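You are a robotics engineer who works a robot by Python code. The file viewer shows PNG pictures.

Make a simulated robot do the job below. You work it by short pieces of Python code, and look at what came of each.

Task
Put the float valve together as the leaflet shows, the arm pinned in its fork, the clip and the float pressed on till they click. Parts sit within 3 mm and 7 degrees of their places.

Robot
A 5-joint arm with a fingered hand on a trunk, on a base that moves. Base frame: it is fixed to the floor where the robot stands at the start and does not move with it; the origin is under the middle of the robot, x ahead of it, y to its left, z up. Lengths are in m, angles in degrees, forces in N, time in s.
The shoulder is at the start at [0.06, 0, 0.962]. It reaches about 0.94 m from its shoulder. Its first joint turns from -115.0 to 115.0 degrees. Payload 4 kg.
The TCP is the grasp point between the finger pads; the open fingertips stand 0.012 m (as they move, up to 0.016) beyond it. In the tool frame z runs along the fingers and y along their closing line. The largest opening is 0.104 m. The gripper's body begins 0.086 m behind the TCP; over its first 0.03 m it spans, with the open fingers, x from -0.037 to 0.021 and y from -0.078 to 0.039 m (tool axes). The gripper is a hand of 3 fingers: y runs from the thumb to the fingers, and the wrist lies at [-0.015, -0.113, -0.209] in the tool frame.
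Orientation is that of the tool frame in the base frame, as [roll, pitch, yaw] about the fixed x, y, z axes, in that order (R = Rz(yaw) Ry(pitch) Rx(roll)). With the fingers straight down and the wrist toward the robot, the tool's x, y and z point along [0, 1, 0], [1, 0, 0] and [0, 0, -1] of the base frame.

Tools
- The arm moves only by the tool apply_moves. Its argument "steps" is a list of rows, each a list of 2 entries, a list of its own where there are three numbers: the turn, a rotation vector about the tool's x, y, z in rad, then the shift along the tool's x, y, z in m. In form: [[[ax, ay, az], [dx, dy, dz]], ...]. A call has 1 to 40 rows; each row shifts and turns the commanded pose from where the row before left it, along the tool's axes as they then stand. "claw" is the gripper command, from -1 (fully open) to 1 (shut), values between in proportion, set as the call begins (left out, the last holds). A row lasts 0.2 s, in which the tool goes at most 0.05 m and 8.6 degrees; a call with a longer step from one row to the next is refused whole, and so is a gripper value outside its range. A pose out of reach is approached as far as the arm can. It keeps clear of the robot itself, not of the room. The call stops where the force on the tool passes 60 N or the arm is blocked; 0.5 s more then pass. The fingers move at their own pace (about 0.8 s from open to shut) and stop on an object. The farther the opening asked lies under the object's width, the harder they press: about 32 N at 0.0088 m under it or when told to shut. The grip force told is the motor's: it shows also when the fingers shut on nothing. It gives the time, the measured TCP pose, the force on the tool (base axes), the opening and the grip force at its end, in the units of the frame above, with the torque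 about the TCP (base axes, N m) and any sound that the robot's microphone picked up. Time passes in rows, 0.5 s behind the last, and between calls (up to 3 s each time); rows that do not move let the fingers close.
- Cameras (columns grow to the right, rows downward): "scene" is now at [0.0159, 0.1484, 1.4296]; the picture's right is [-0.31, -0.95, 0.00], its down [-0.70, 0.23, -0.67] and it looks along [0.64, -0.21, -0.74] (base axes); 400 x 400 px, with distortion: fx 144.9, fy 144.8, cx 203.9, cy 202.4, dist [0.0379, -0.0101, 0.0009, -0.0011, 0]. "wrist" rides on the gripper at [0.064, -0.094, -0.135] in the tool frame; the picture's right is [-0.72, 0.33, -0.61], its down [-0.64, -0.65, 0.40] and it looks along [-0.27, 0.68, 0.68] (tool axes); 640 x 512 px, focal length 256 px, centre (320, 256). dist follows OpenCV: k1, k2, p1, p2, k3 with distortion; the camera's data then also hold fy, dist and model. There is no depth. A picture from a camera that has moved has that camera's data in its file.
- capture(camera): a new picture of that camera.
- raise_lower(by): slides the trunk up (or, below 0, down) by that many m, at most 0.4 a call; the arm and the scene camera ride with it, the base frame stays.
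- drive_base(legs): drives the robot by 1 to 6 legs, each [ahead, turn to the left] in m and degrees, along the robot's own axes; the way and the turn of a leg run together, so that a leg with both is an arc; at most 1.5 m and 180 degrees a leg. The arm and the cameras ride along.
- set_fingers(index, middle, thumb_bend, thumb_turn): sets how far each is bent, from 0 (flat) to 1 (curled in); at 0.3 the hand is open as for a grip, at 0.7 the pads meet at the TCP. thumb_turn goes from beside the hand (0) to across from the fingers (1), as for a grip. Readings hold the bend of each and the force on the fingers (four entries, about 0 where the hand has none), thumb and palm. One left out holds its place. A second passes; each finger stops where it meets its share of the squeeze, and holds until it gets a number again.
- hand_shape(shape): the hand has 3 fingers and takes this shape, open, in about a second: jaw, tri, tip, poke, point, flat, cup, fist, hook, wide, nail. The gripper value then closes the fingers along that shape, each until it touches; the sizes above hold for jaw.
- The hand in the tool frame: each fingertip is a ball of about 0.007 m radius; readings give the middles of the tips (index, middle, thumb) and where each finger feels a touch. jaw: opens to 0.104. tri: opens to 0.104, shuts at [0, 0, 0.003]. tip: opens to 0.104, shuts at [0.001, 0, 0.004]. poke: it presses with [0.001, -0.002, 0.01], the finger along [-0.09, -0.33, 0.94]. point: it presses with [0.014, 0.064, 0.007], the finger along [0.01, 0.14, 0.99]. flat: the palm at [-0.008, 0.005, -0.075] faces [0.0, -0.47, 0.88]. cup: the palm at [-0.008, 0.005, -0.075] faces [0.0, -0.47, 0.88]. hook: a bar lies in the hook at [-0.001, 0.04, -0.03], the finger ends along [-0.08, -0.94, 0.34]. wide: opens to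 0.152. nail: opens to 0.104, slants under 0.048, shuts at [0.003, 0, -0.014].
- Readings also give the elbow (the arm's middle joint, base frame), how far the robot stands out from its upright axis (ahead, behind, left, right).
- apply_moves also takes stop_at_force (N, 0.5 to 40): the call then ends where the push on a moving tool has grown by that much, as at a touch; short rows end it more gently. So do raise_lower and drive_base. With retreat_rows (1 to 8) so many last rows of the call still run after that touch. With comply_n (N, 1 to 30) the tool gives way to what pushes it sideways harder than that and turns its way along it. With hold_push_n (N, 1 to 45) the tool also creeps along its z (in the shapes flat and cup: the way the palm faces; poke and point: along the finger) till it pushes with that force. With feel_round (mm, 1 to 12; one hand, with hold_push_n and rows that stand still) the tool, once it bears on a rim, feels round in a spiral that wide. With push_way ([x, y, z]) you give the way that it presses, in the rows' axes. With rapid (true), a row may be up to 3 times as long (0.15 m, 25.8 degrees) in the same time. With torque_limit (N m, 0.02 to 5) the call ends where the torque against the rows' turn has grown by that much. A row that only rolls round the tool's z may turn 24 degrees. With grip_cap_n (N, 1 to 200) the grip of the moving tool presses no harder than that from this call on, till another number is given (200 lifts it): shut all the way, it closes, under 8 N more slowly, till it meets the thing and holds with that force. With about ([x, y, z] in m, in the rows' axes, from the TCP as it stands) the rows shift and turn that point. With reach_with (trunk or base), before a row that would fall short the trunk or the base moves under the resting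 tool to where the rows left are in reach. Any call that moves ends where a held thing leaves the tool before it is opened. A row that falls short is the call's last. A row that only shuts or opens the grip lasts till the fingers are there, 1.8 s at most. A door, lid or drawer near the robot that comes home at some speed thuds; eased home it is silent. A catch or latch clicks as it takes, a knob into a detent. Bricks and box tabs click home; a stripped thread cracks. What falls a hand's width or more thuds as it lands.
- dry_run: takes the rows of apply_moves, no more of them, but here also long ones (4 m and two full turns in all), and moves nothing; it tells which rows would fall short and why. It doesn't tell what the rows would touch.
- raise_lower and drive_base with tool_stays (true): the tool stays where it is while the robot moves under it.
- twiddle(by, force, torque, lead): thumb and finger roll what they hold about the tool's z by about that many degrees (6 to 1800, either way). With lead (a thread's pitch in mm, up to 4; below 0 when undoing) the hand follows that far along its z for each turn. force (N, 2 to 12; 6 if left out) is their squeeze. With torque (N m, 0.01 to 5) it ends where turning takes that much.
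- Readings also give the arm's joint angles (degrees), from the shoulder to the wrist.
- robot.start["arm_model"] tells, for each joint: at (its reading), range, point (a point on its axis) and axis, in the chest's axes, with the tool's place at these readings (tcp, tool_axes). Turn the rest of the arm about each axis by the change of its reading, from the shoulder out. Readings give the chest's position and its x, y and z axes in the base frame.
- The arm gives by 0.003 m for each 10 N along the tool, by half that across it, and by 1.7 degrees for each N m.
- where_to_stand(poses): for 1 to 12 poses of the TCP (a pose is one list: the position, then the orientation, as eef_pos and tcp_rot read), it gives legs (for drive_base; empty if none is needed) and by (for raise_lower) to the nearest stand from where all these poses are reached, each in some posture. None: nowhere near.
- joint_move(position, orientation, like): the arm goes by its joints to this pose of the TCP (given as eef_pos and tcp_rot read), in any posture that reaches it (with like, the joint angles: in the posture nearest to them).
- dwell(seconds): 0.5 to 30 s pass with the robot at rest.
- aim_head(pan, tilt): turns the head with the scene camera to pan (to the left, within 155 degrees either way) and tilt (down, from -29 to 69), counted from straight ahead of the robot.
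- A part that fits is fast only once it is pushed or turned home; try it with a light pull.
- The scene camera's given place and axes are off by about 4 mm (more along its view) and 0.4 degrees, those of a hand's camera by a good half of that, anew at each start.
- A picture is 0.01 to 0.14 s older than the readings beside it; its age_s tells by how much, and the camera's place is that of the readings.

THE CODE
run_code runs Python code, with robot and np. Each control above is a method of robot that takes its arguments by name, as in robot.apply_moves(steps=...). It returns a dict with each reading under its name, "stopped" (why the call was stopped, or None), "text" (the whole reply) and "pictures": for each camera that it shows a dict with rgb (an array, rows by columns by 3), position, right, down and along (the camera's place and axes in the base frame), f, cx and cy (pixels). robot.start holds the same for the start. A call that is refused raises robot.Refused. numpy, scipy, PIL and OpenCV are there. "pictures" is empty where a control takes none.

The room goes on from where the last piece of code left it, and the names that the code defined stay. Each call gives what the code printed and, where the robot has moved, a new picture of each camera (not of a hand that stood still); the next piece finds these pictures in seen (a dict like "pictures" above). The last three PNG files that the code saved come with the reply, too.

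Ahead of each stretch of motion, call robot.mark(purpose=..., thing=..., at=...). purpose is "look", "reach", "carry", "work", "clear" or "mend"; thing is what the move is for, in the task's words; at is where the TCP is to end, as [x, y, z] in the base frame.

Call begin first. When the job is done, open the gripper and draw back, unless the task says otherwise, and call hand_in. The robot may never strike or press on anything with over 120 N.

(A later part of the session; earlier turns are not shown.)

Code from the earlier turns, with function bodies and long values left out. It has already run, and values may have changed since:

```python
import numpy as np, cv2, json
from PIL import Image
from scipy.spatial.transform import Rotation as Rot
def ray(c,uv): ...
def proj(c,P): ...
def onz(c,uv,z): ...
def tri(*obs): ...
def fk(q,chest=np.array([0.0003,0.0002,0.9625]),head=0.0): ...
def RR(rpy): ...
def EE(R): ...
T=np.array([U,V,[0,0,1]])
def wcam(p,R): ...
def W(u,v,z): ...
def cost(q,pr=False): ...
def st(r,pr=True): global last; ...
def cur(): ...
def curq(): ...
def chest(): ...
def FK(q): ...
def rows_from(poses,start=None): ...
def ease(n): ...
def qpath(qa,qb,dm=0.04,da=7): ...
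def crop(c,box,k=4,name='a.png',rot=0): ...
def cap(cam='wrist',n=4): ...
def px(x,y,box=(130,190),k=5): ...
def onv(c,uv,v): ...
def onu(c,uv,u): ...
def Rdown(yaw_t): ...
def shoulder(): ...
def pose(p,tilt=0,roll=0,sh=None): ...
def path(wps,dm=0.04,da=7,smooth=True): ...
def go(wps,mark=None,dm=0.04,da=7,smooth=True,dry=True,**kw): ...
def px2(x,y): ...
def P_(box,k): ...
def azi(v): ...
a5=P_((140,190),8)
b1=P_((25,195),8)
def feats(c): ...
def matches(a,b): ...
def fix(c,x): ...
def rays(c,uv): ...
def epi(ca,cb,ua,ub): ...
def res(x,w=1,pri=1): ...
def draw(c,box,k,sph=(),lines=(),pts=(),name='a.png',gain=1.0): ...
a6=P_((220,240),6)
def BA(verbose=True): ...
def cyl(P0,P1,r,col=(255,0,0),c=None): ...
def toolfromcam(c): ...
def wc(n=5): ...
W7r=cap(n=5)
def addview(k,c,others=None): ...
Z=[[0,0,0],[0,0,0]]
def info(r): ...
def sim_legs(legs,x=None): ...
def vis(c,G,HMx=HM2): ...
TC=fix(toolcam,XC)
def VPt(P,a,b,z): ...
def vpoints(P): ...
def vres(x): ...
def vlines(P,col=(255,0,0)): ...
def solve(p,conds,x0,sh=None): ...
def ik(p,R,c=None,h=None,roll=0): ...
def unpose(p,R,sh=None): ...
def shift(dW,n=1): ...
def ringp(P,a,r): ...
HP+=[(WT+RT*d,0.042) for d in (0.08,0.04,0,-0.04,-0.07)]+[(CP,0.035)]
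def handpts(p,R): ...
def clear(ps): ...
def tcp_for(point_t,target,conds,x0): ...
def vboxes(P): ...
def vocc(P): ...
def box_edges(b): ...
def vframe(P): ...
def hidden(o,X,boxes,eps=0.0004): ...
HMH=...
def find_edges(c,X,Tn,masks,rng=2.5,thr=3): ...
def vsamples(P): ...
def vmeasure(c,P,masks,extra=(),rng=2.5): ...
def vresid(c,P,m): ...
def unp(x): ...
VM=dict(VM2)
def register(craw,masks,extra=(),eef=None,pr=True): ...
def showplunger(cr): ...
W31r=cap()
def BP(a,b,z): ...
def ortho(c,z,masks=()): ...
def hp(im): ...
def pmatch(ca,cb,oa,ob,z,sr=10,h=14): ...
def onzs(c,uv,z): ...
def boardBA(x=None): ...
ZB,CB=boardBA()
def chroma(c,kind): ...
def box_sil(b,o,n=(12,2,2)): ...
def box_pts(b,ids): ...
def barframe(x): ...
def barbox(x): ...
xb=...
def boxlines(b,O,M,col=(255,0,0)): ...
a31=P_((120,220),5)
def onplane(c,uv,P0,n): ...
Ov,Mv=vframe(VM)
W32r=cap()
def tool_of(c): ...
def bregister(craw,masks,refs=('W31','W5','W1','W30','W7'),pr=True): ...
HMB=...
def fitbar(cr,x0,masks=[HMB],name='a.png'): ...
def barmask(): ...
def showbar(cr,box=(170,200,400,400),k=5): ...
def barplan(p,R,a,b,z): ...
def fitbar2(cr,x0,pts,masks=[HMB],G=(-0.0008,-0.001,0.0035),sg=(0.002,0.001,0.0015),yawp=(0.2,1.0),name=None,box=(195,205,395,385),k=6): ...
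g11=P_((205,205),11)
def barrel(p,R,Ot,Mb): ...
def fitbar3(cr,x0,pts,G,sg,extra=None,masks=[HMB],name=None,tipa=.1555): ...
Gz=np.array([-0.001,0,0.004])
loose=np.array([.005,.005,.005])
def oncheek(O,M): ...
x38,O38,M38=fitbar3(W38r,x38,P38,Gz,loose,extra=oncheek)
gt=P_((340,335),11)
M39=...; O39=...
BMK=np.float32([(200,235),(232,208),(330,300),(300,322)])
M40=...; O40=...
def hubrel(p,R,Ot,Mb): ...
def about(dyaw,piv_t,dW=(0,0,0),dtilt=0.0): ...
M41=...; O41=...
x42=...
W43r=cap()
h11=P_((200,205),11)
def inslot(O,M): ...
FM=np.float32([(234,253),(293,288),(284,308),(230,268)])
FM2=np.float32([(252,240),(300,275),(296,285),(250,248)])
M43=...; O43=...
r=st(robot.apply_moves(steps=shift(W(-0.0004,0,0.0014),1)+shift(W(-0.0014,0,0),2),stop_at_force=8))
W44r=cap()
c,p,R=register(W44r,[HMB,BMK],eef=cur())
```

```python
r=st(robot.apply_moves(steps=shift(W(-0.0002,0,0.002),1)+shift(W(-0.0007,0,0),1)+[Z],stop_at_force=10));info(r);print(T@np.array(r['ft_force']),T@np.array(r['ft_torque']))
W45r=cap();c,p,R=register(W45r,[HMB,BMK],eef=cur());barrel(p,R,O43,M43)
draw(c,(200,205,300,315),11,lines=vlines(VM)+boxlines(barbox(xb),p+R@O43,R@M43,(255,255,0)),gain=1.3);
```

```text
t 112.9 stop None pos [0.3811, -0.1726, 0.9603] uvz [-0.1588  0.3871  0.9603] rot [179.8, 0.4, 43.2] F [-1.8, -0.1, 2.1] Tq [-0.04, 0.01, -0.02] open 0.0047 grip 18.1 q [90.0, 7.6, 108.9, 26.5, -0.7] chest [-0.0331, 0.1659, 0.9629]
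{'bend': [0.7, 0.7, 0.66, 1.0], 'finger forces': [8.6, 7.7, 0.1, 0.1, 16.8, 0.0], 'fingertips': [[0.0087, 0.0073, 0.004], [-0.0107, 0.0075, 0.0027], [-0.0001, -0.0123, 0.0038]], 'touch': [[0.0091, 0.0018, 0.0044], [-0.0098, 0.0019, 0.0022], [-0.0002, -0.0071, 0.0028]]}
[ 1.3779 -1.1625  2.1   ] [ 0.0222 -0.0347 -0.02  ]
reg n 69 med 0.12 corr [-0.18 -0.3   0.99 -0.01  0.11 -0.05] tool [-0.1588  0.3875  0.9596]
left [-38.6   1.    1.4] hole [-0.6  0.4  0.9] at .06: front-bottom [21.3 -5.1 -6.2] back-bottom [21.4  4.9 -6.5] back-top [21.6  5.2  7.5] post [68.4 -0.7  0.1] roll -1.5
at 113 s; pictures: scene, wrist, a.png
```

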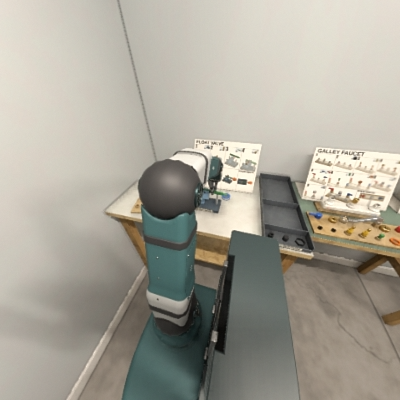

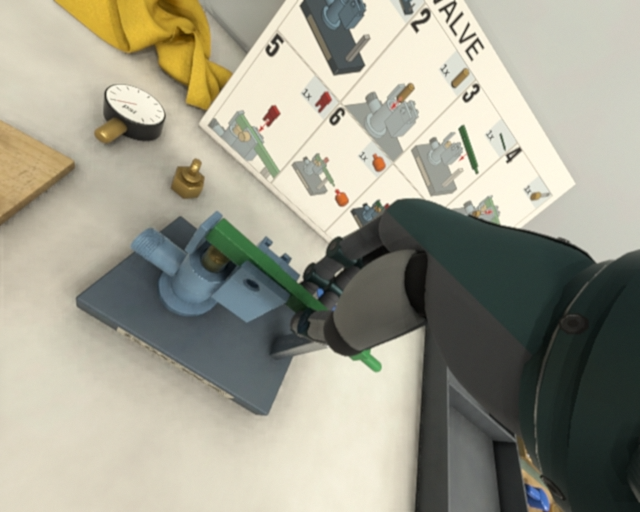

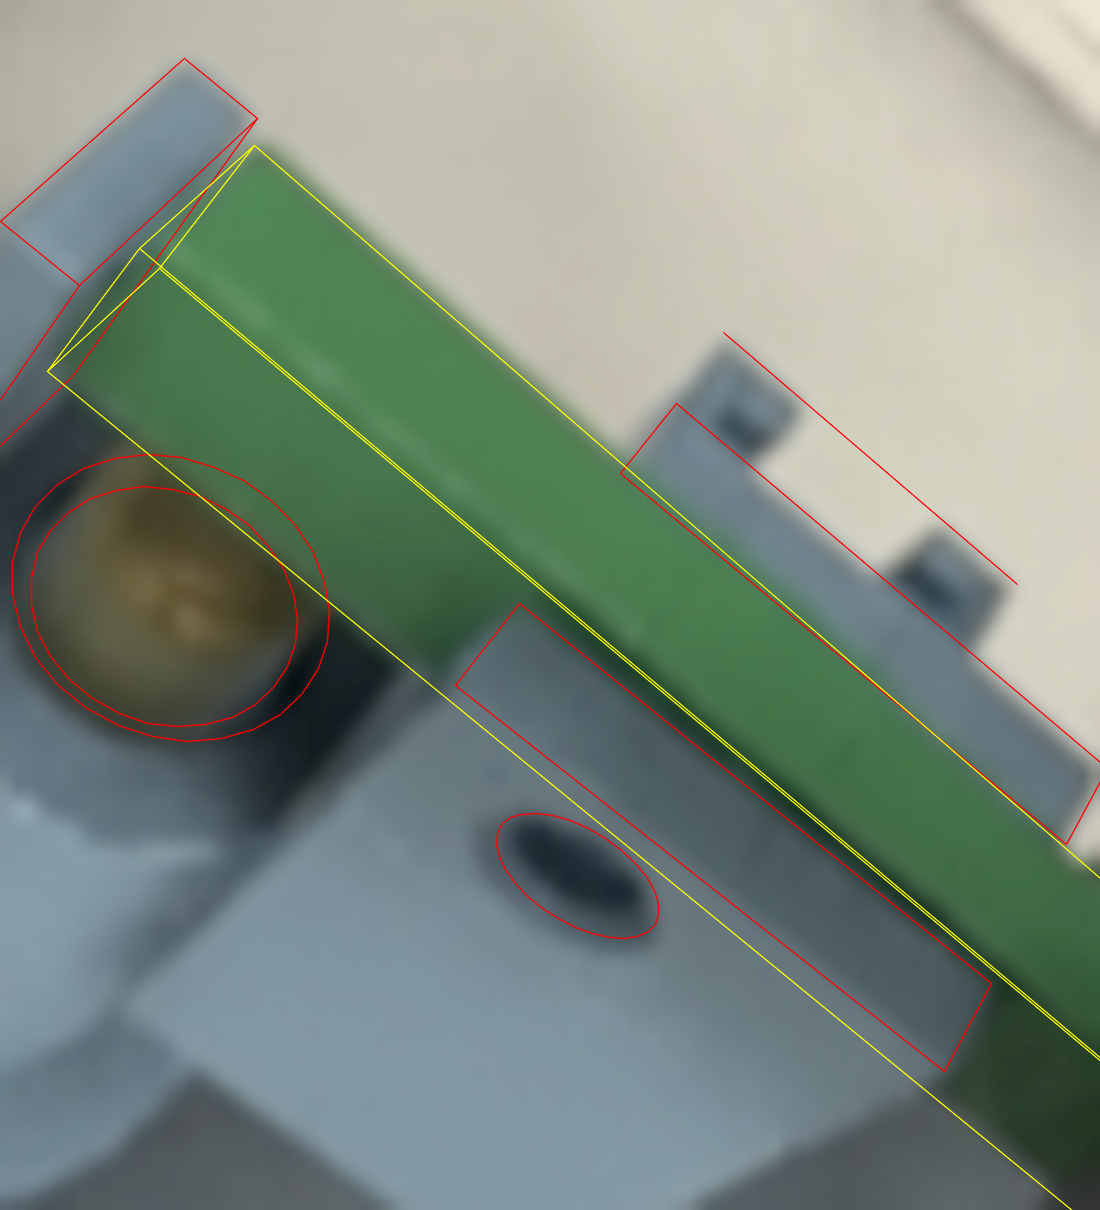

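```python
robot.mark(purpose='clear',thing='arm',at=(cur()[0]+[0,0,.04]).tolist())
r=st(robot.apply_moves(steps=[Z,Z]+shift(W(0,0,0.04),4),claw=0.4));info(r)
W46r=cap()
BMK0=np.float32([(180,240),(200,225),(380,360),(365,380)])
c,p,R=register(W46r,[HMH,BMK0],eef=cur())
def bar_nominal(a=0,z=0,pitch=1.5):
    M=Mv@Rot.from_euler('y',pitch,degrees=True).as_matrix();return Ov+Mv@[a,0,VM['zh']+z]-M[:,0]*.038,M
draw(c,(170,225,360,395),6,lines=vlines(VM)+boxlines(barbox(xb),*bar_nominal(-0.0005,-0.001),(255,255,0)),gain=1.3);crop(W46r,(175,230,285,340),10,'b.png')
```

```text
t 115.3 stop None pos [0.3817, -0.1711, 1.0004] uvz [-0.1602  0.3864  1.0004] rot [179.9, 0.1, 43.3] F [0.0, 0.3, 0.5] Tq [-0.01, 0.02, 0.0] open 0.0299 grip 0.1 q [89.9, 5.5, 104.7, 32.8, -0.5] chest [-0.033, 0.166, 0.9629]
{'bend': [0.58, 0.58, 0.59, 1.0], 'finger forces': [0.0, 0.1, 0.0, 0.1, 0.0, 0.0], 'fingertips': [[0.0086, 0.0233, 0.0033], [-0.0096, 0.0224, 0.0037], [0.0005, -0.0235, 0.0032]]}
reg n 88 med 0.17 corr [ 0.38 -0.63 -0.42  0.01  0.01 -0.05] tool [-0.1602  0.3869  0.9997]
at 115 s; pictures: scene, wrist, a.png, b.png
```

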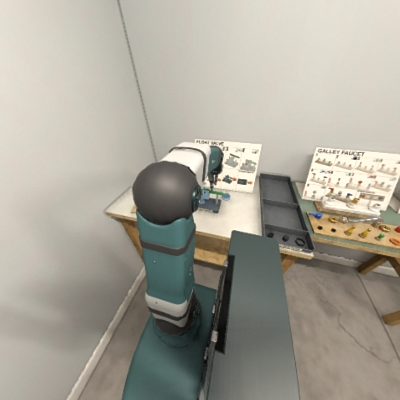

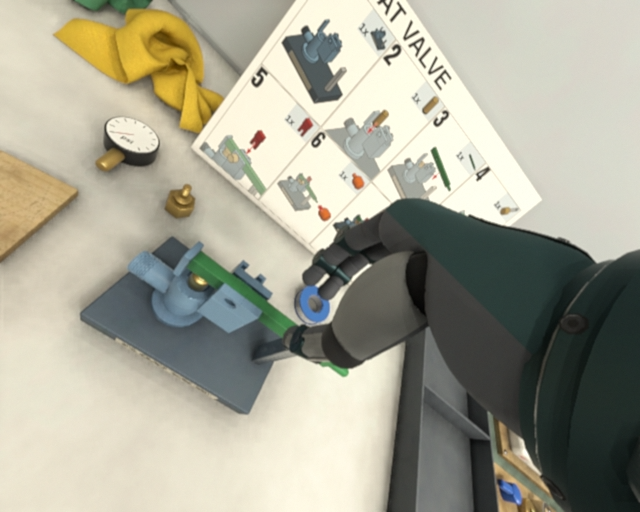

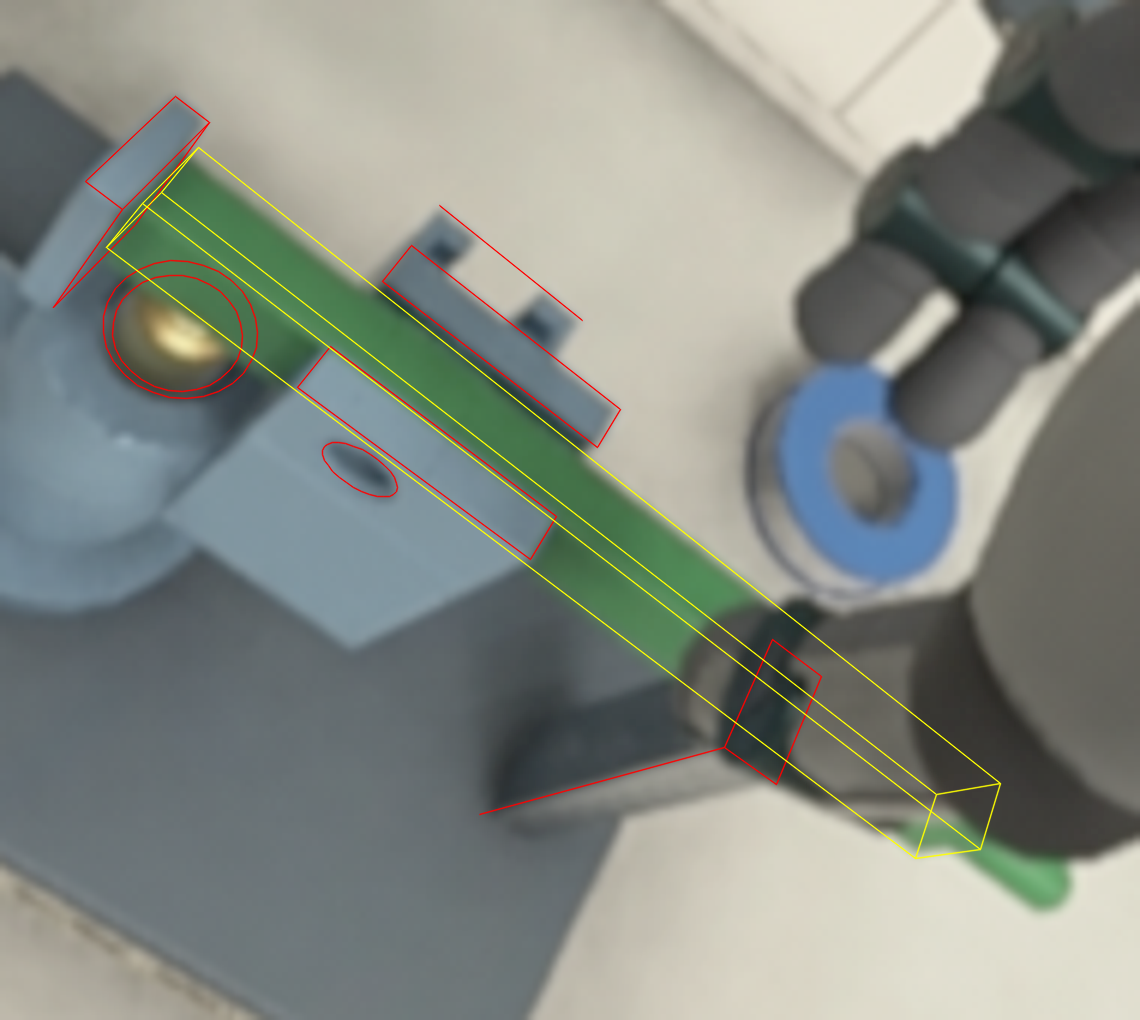

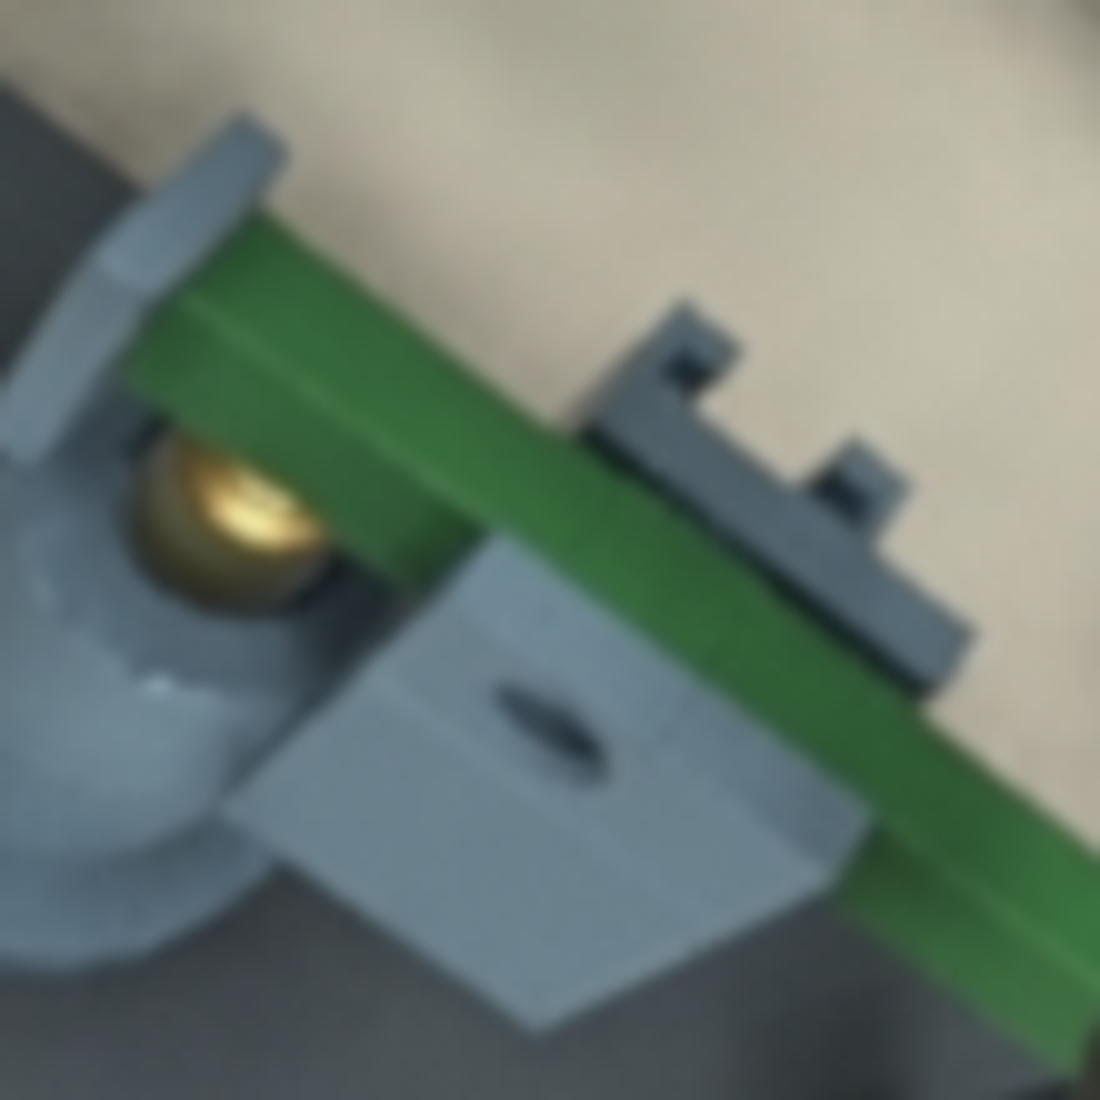

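```python
pv=[('W32',(112,330,242,475)),('W7',(250,340,370,420)),('W5',(150,235,230,290))]
def pinlines(x,c,col=(255,0,0)):
    O=W(*x[:3]);a=T.T@Rot.from_euler('ZY',[x[3],-x[4]],degrees=True).apply([1,0,0]);f=lambda s:O+a*s
    return cyl(f(-x[5]),f(0),x[6],col,c)+cyl(f(0),f(x[7]),x[8],col,c)+cyl(f(x[7]),f(x[9]),x[10],col,c)+cyl(f(x[9]),f(x[9]+.0005),x[8],col,c)+cyl(f(x[11]),f(x[11]+1e-4),x[12],col,c)
def pinsil(x,o):
    O=W(*x[:3]);a=T.T@Rot.from_euler('ZY',[x[3],-x[4]],degrees=True).apply([1,0,0]);n=np.cross(a,O-o);n/=np.linalg.norm(n);m=np.cross(n,a)
    X=[];Tn=[]
    for s0,s1,r,k in [(-x[5],0,x[6],6),(0.004,x[7],x[8],8)]:
        for s_ in np.linspace(s0,s1,k+2)[1:-1]:
            for sg in (1,-1): X.append(O+a*s_+sg*r*n);Tn.append(a)
    return np.array(X),np.array(Tn)
print(T@tri((CB['W1'],b1(636,506)),(CB['W5'],a5(638,472)),(CB['W6'],a6(602,869)),(CB['W31'],a31(356,664)))[0])
crop(W32r,(112,330,242,475),8,'a.png');crop(W7r,(255,355,365,420),10,'b.png');crop(W31r,(100,340,210,460),8,'c.png')
```

```text
[-0.5259  0.2996  0.891 ]
at 115 s; pictures: a.png, b.png, c.png
```

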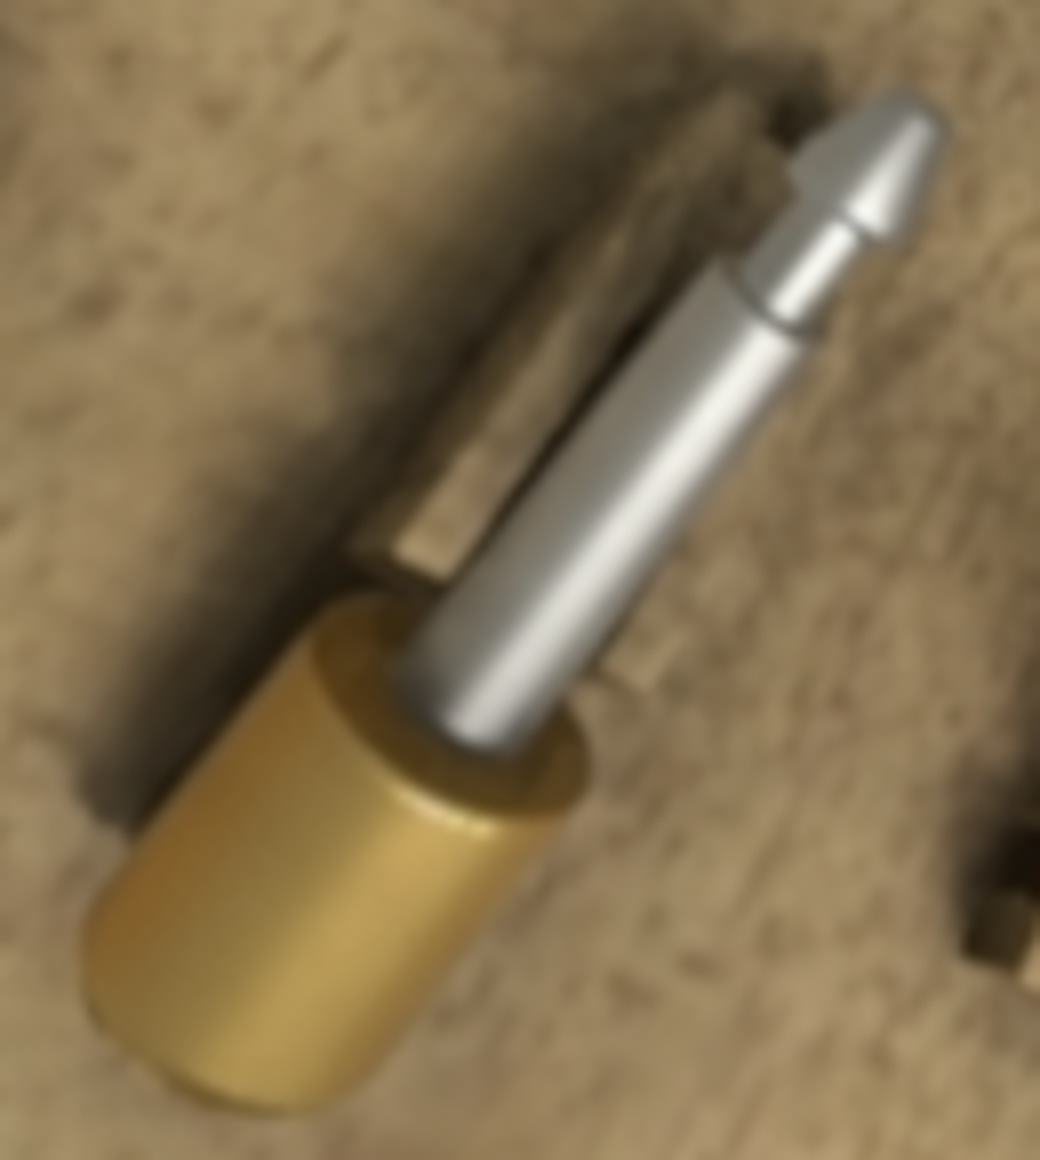

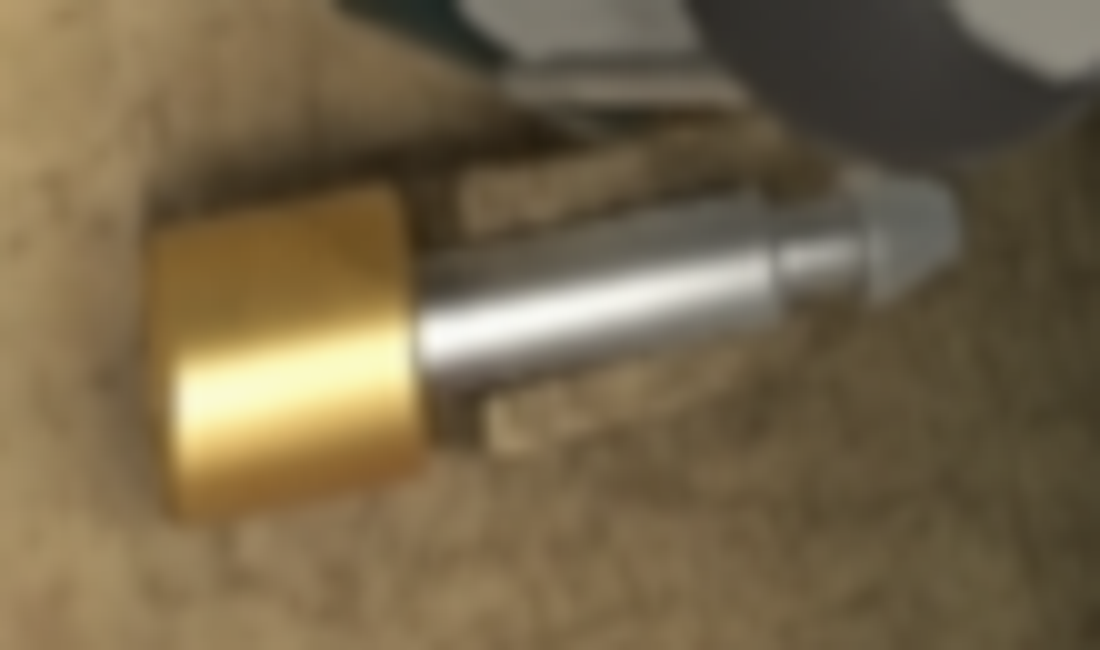

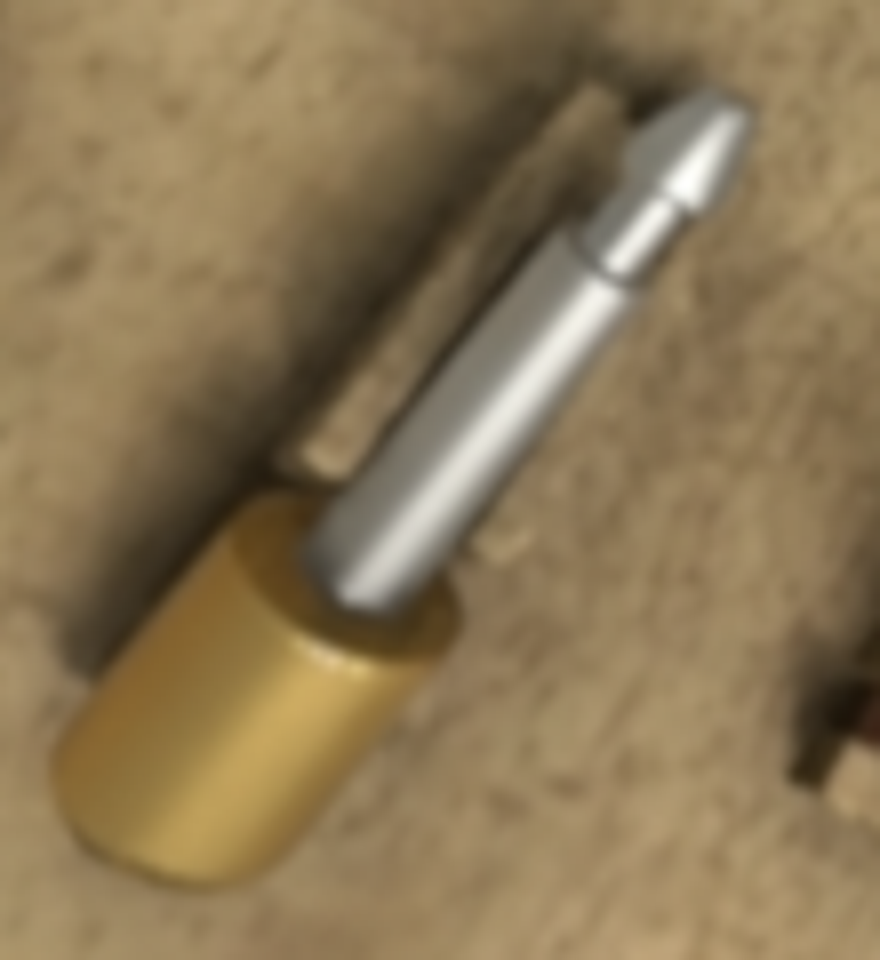

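```python
import inspect
print(HP)
crop(CB['W32'],(112,330,237,440),8,'a.png');crop(CB['W7'],(255,355,360,420),10,'b.png');crop(CB['W31'],(100,340,225,450),8,'c.png')
```

```text
[(array([-0.037, -0.078, -0.086]), 0.0), (array([-0.037, -0.078, -0.116]), 0.0), (array([-0.037,  0.039, -0.086]), 0.0), (array([-0.037,  0.039, -0.116]), 0.0), (array([ 0.021, -0.078, -0.086]), 0.0), (array([ 0.021, -0.078, -0.116]), 0.0), (array([ 0.021,  0.039, -0.086]), 0.0), (array([ 0.021,  0.039, -0.116]), 0.0), (array([-0.028, -0.06 , -0.05 ]), 0.0), (array([-0.028,  0.06 , -0.05 ]), 0.0), (array([ 0.024, -0.06 , -0.05 ]), 0.0), (array([ 0.024,  0.06 , -0.05 ]), 0.0), (array([-0.0154, -0.0649, -0.1451]), 0.042), (array([-0.0154, -0.0889, -0.1771]), 0.042), (array([-0.0154, -0.113 , -0.209 ]), 0.042), (array([-0.0154, -0.1371, -0.2409]), 0.042), (array([-0.0154, -0.1551, -0.2649]), 0.042), (array([ 0.0639, -0.095 , -0.1354]), 0.035)]
at 115 s; pictures: a.png, b.png, c.png
```

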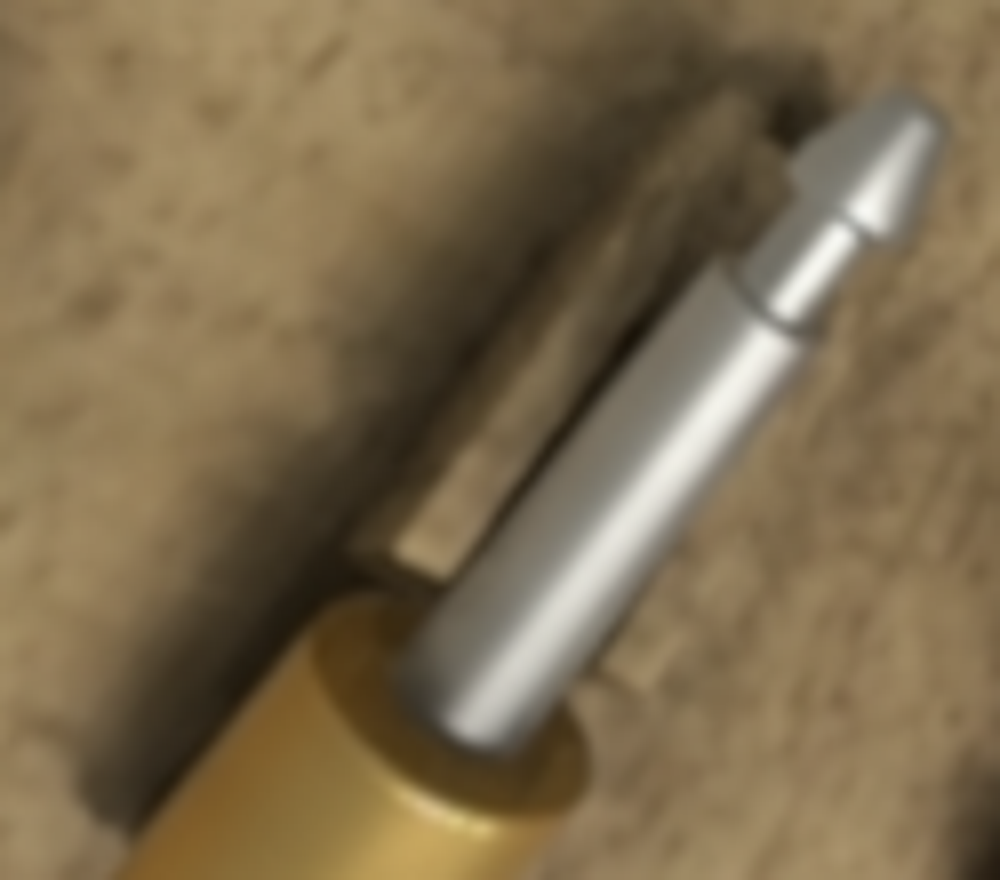

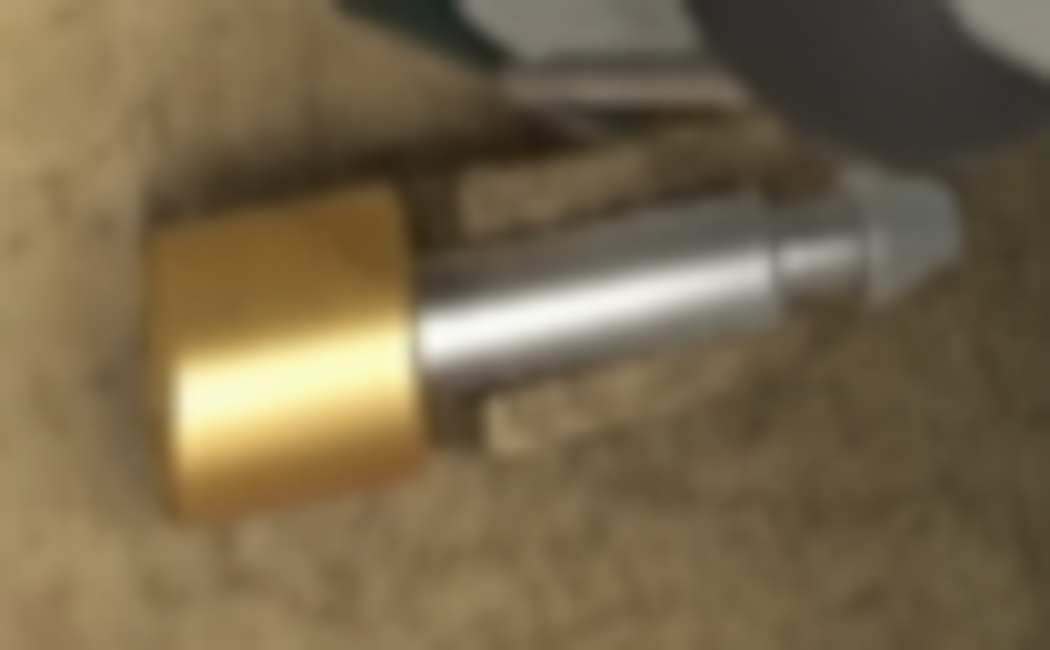

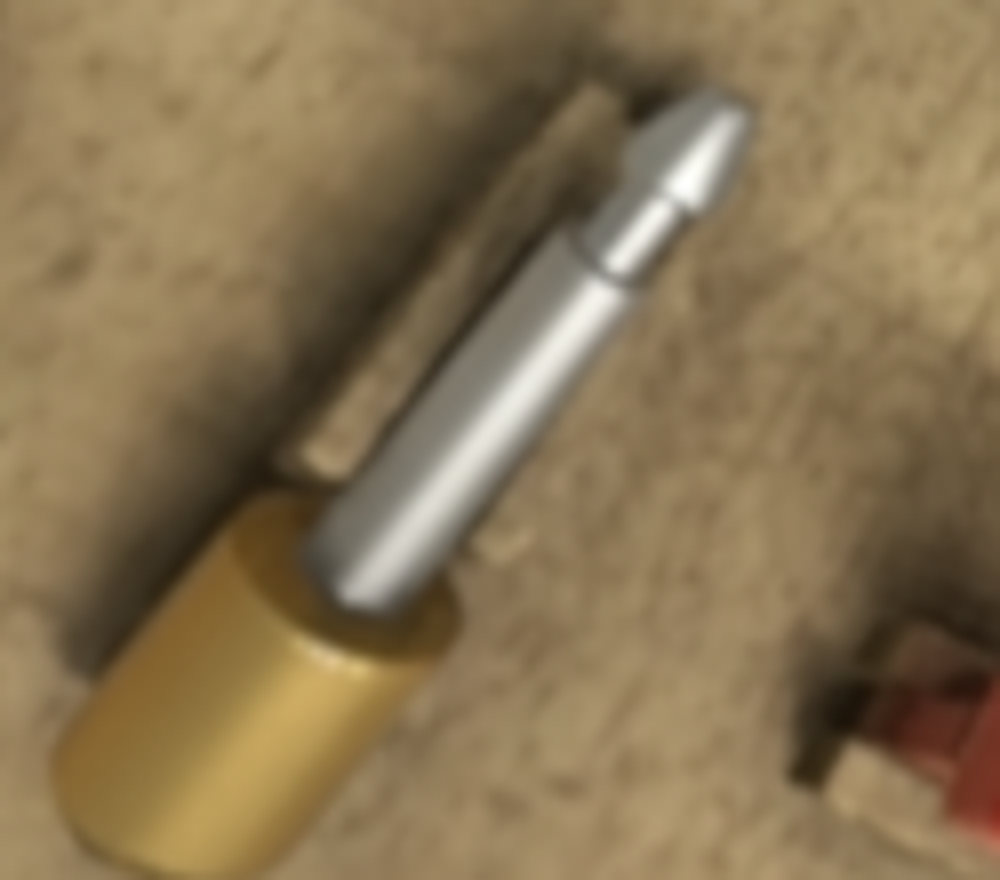

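```python
p32=P_((112,330),8);p7=P_((255,355),10);p31=P_((100,340),8)
for nm,obs in dict(sh=[('W32',p32(452,705)),('W7',p7(412,322)),('W31',p31(348,578))],se=[('W32',p32(768,300)),('W7',p7(770,257)),('W31',p31(603,258))],tip=[('W32',p32(912,110)),('W7',p7(952,218)),('W31',p31(725,105))],cb=[('W32',p32(845,205)),('W7',p7(872,240))]).items():
    P,e=tri(*[(CB[k],np.array(uv)) for k,uv in obs]);print(nm,T@P,e);globals()['pin_'+nm]=T@P
d=pin_tip-pin_sh;print(np.linalg.norm(d),np.degrees(np.arctan2(d[1],d[0])),np.degrees(np.arcsin(d[2]/np.linalg.norm(d))),np.linalg.norm(pin_se-pin_sh),np.linalg.norm(pin_cb-pin_sh))
PX=np.r_[pin_sh,np.degrees(np.arctan2(d[1],d[0])),np.degrees(np.arcsin(d[2]/np.linalg.norm(d))),0.016,0.008,np.linalg.norm(pin_se-pin_sh),0.004,np.linalg.norm(pin_cb-pin_sh),0.0028,np.linalg.norm(d),0.002]
def pinview(x,ks,name,k=6,hw=55):
    ims=[]
    for kk in ks:
        c=CB[kk] if isinstance(kk,str) else kk;a=T.T@Rot.from_euler('ZY',[x[3],-x[4]],degrees=True).apply([1,0,0]);m=proj(c,W(*x[:3])+a*0.011)[0].astype(int)
        x0=int(np.clip(m[0]-hw,0,640-2*hw));y0=int(np.clip(m[1]-hw,0,512-2*hw))
        ims.append(draw(c,(x0,y0,x0+2*hw,y0+2*hw),k,lines=pinlines(x,c),name=None,gain=1.2))
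    while len(ims)%2: ims.append(ims[0]*0)
    Image.fromarray(np.vstack([np.hstack(ims[i:i+2]) for i in range(0,len(ims),2)])).save(name)
pinview(PX,['W32','W31','W7','W6'],'a.png');pinview(PX,['W5','W1','W9','W30'],'b.png',k=8,hw=40)
for k in CB: print(k,(T@CB[k]['position']).round(3))
```

```text
sh [-0.5191  0.2669  0.8755] [array([ 0.1, -0. ]), array([0. , 0.1]), array([-0.1, -0. ])]
se [-0.5236  0.2878  0.8861] [array([0.3, 0. ]), array([-0.2, -0.5]), array([0.3, 0.2])]
tip [-0.5262  0.2981  0.8927] [array([ 0.7, -0. ]), array([-0.3, -0.6]), array([0.1, 0.2])]
cb [-0.5246  0.2927  0.8906] [array([0.8, 0.2]), array([-0.3, -0.6])]
0.0362994256971722 102.6898105531146 28.189971922328343 0.02381105730504596 0.030398222866119935
W1 [-0.406  0.269  1.254]
W4 [-0.265  0.285  1.13 ]
W5 [-0.398  0.213  1.115]
W6 [-0.512  0.166  1.064]
W7 [-0.509  0.166  1.029]
W9 [-0.51   0.166  1.051]
W24 [-0.291  0.283  1.11 ]
W30 [-0.459  0.287  1.138]
W31 [-0.54   0.255  1.063]
W32 [-0.544  0.254  1.016]
at 115 s; pictures: a.png, b.png
```

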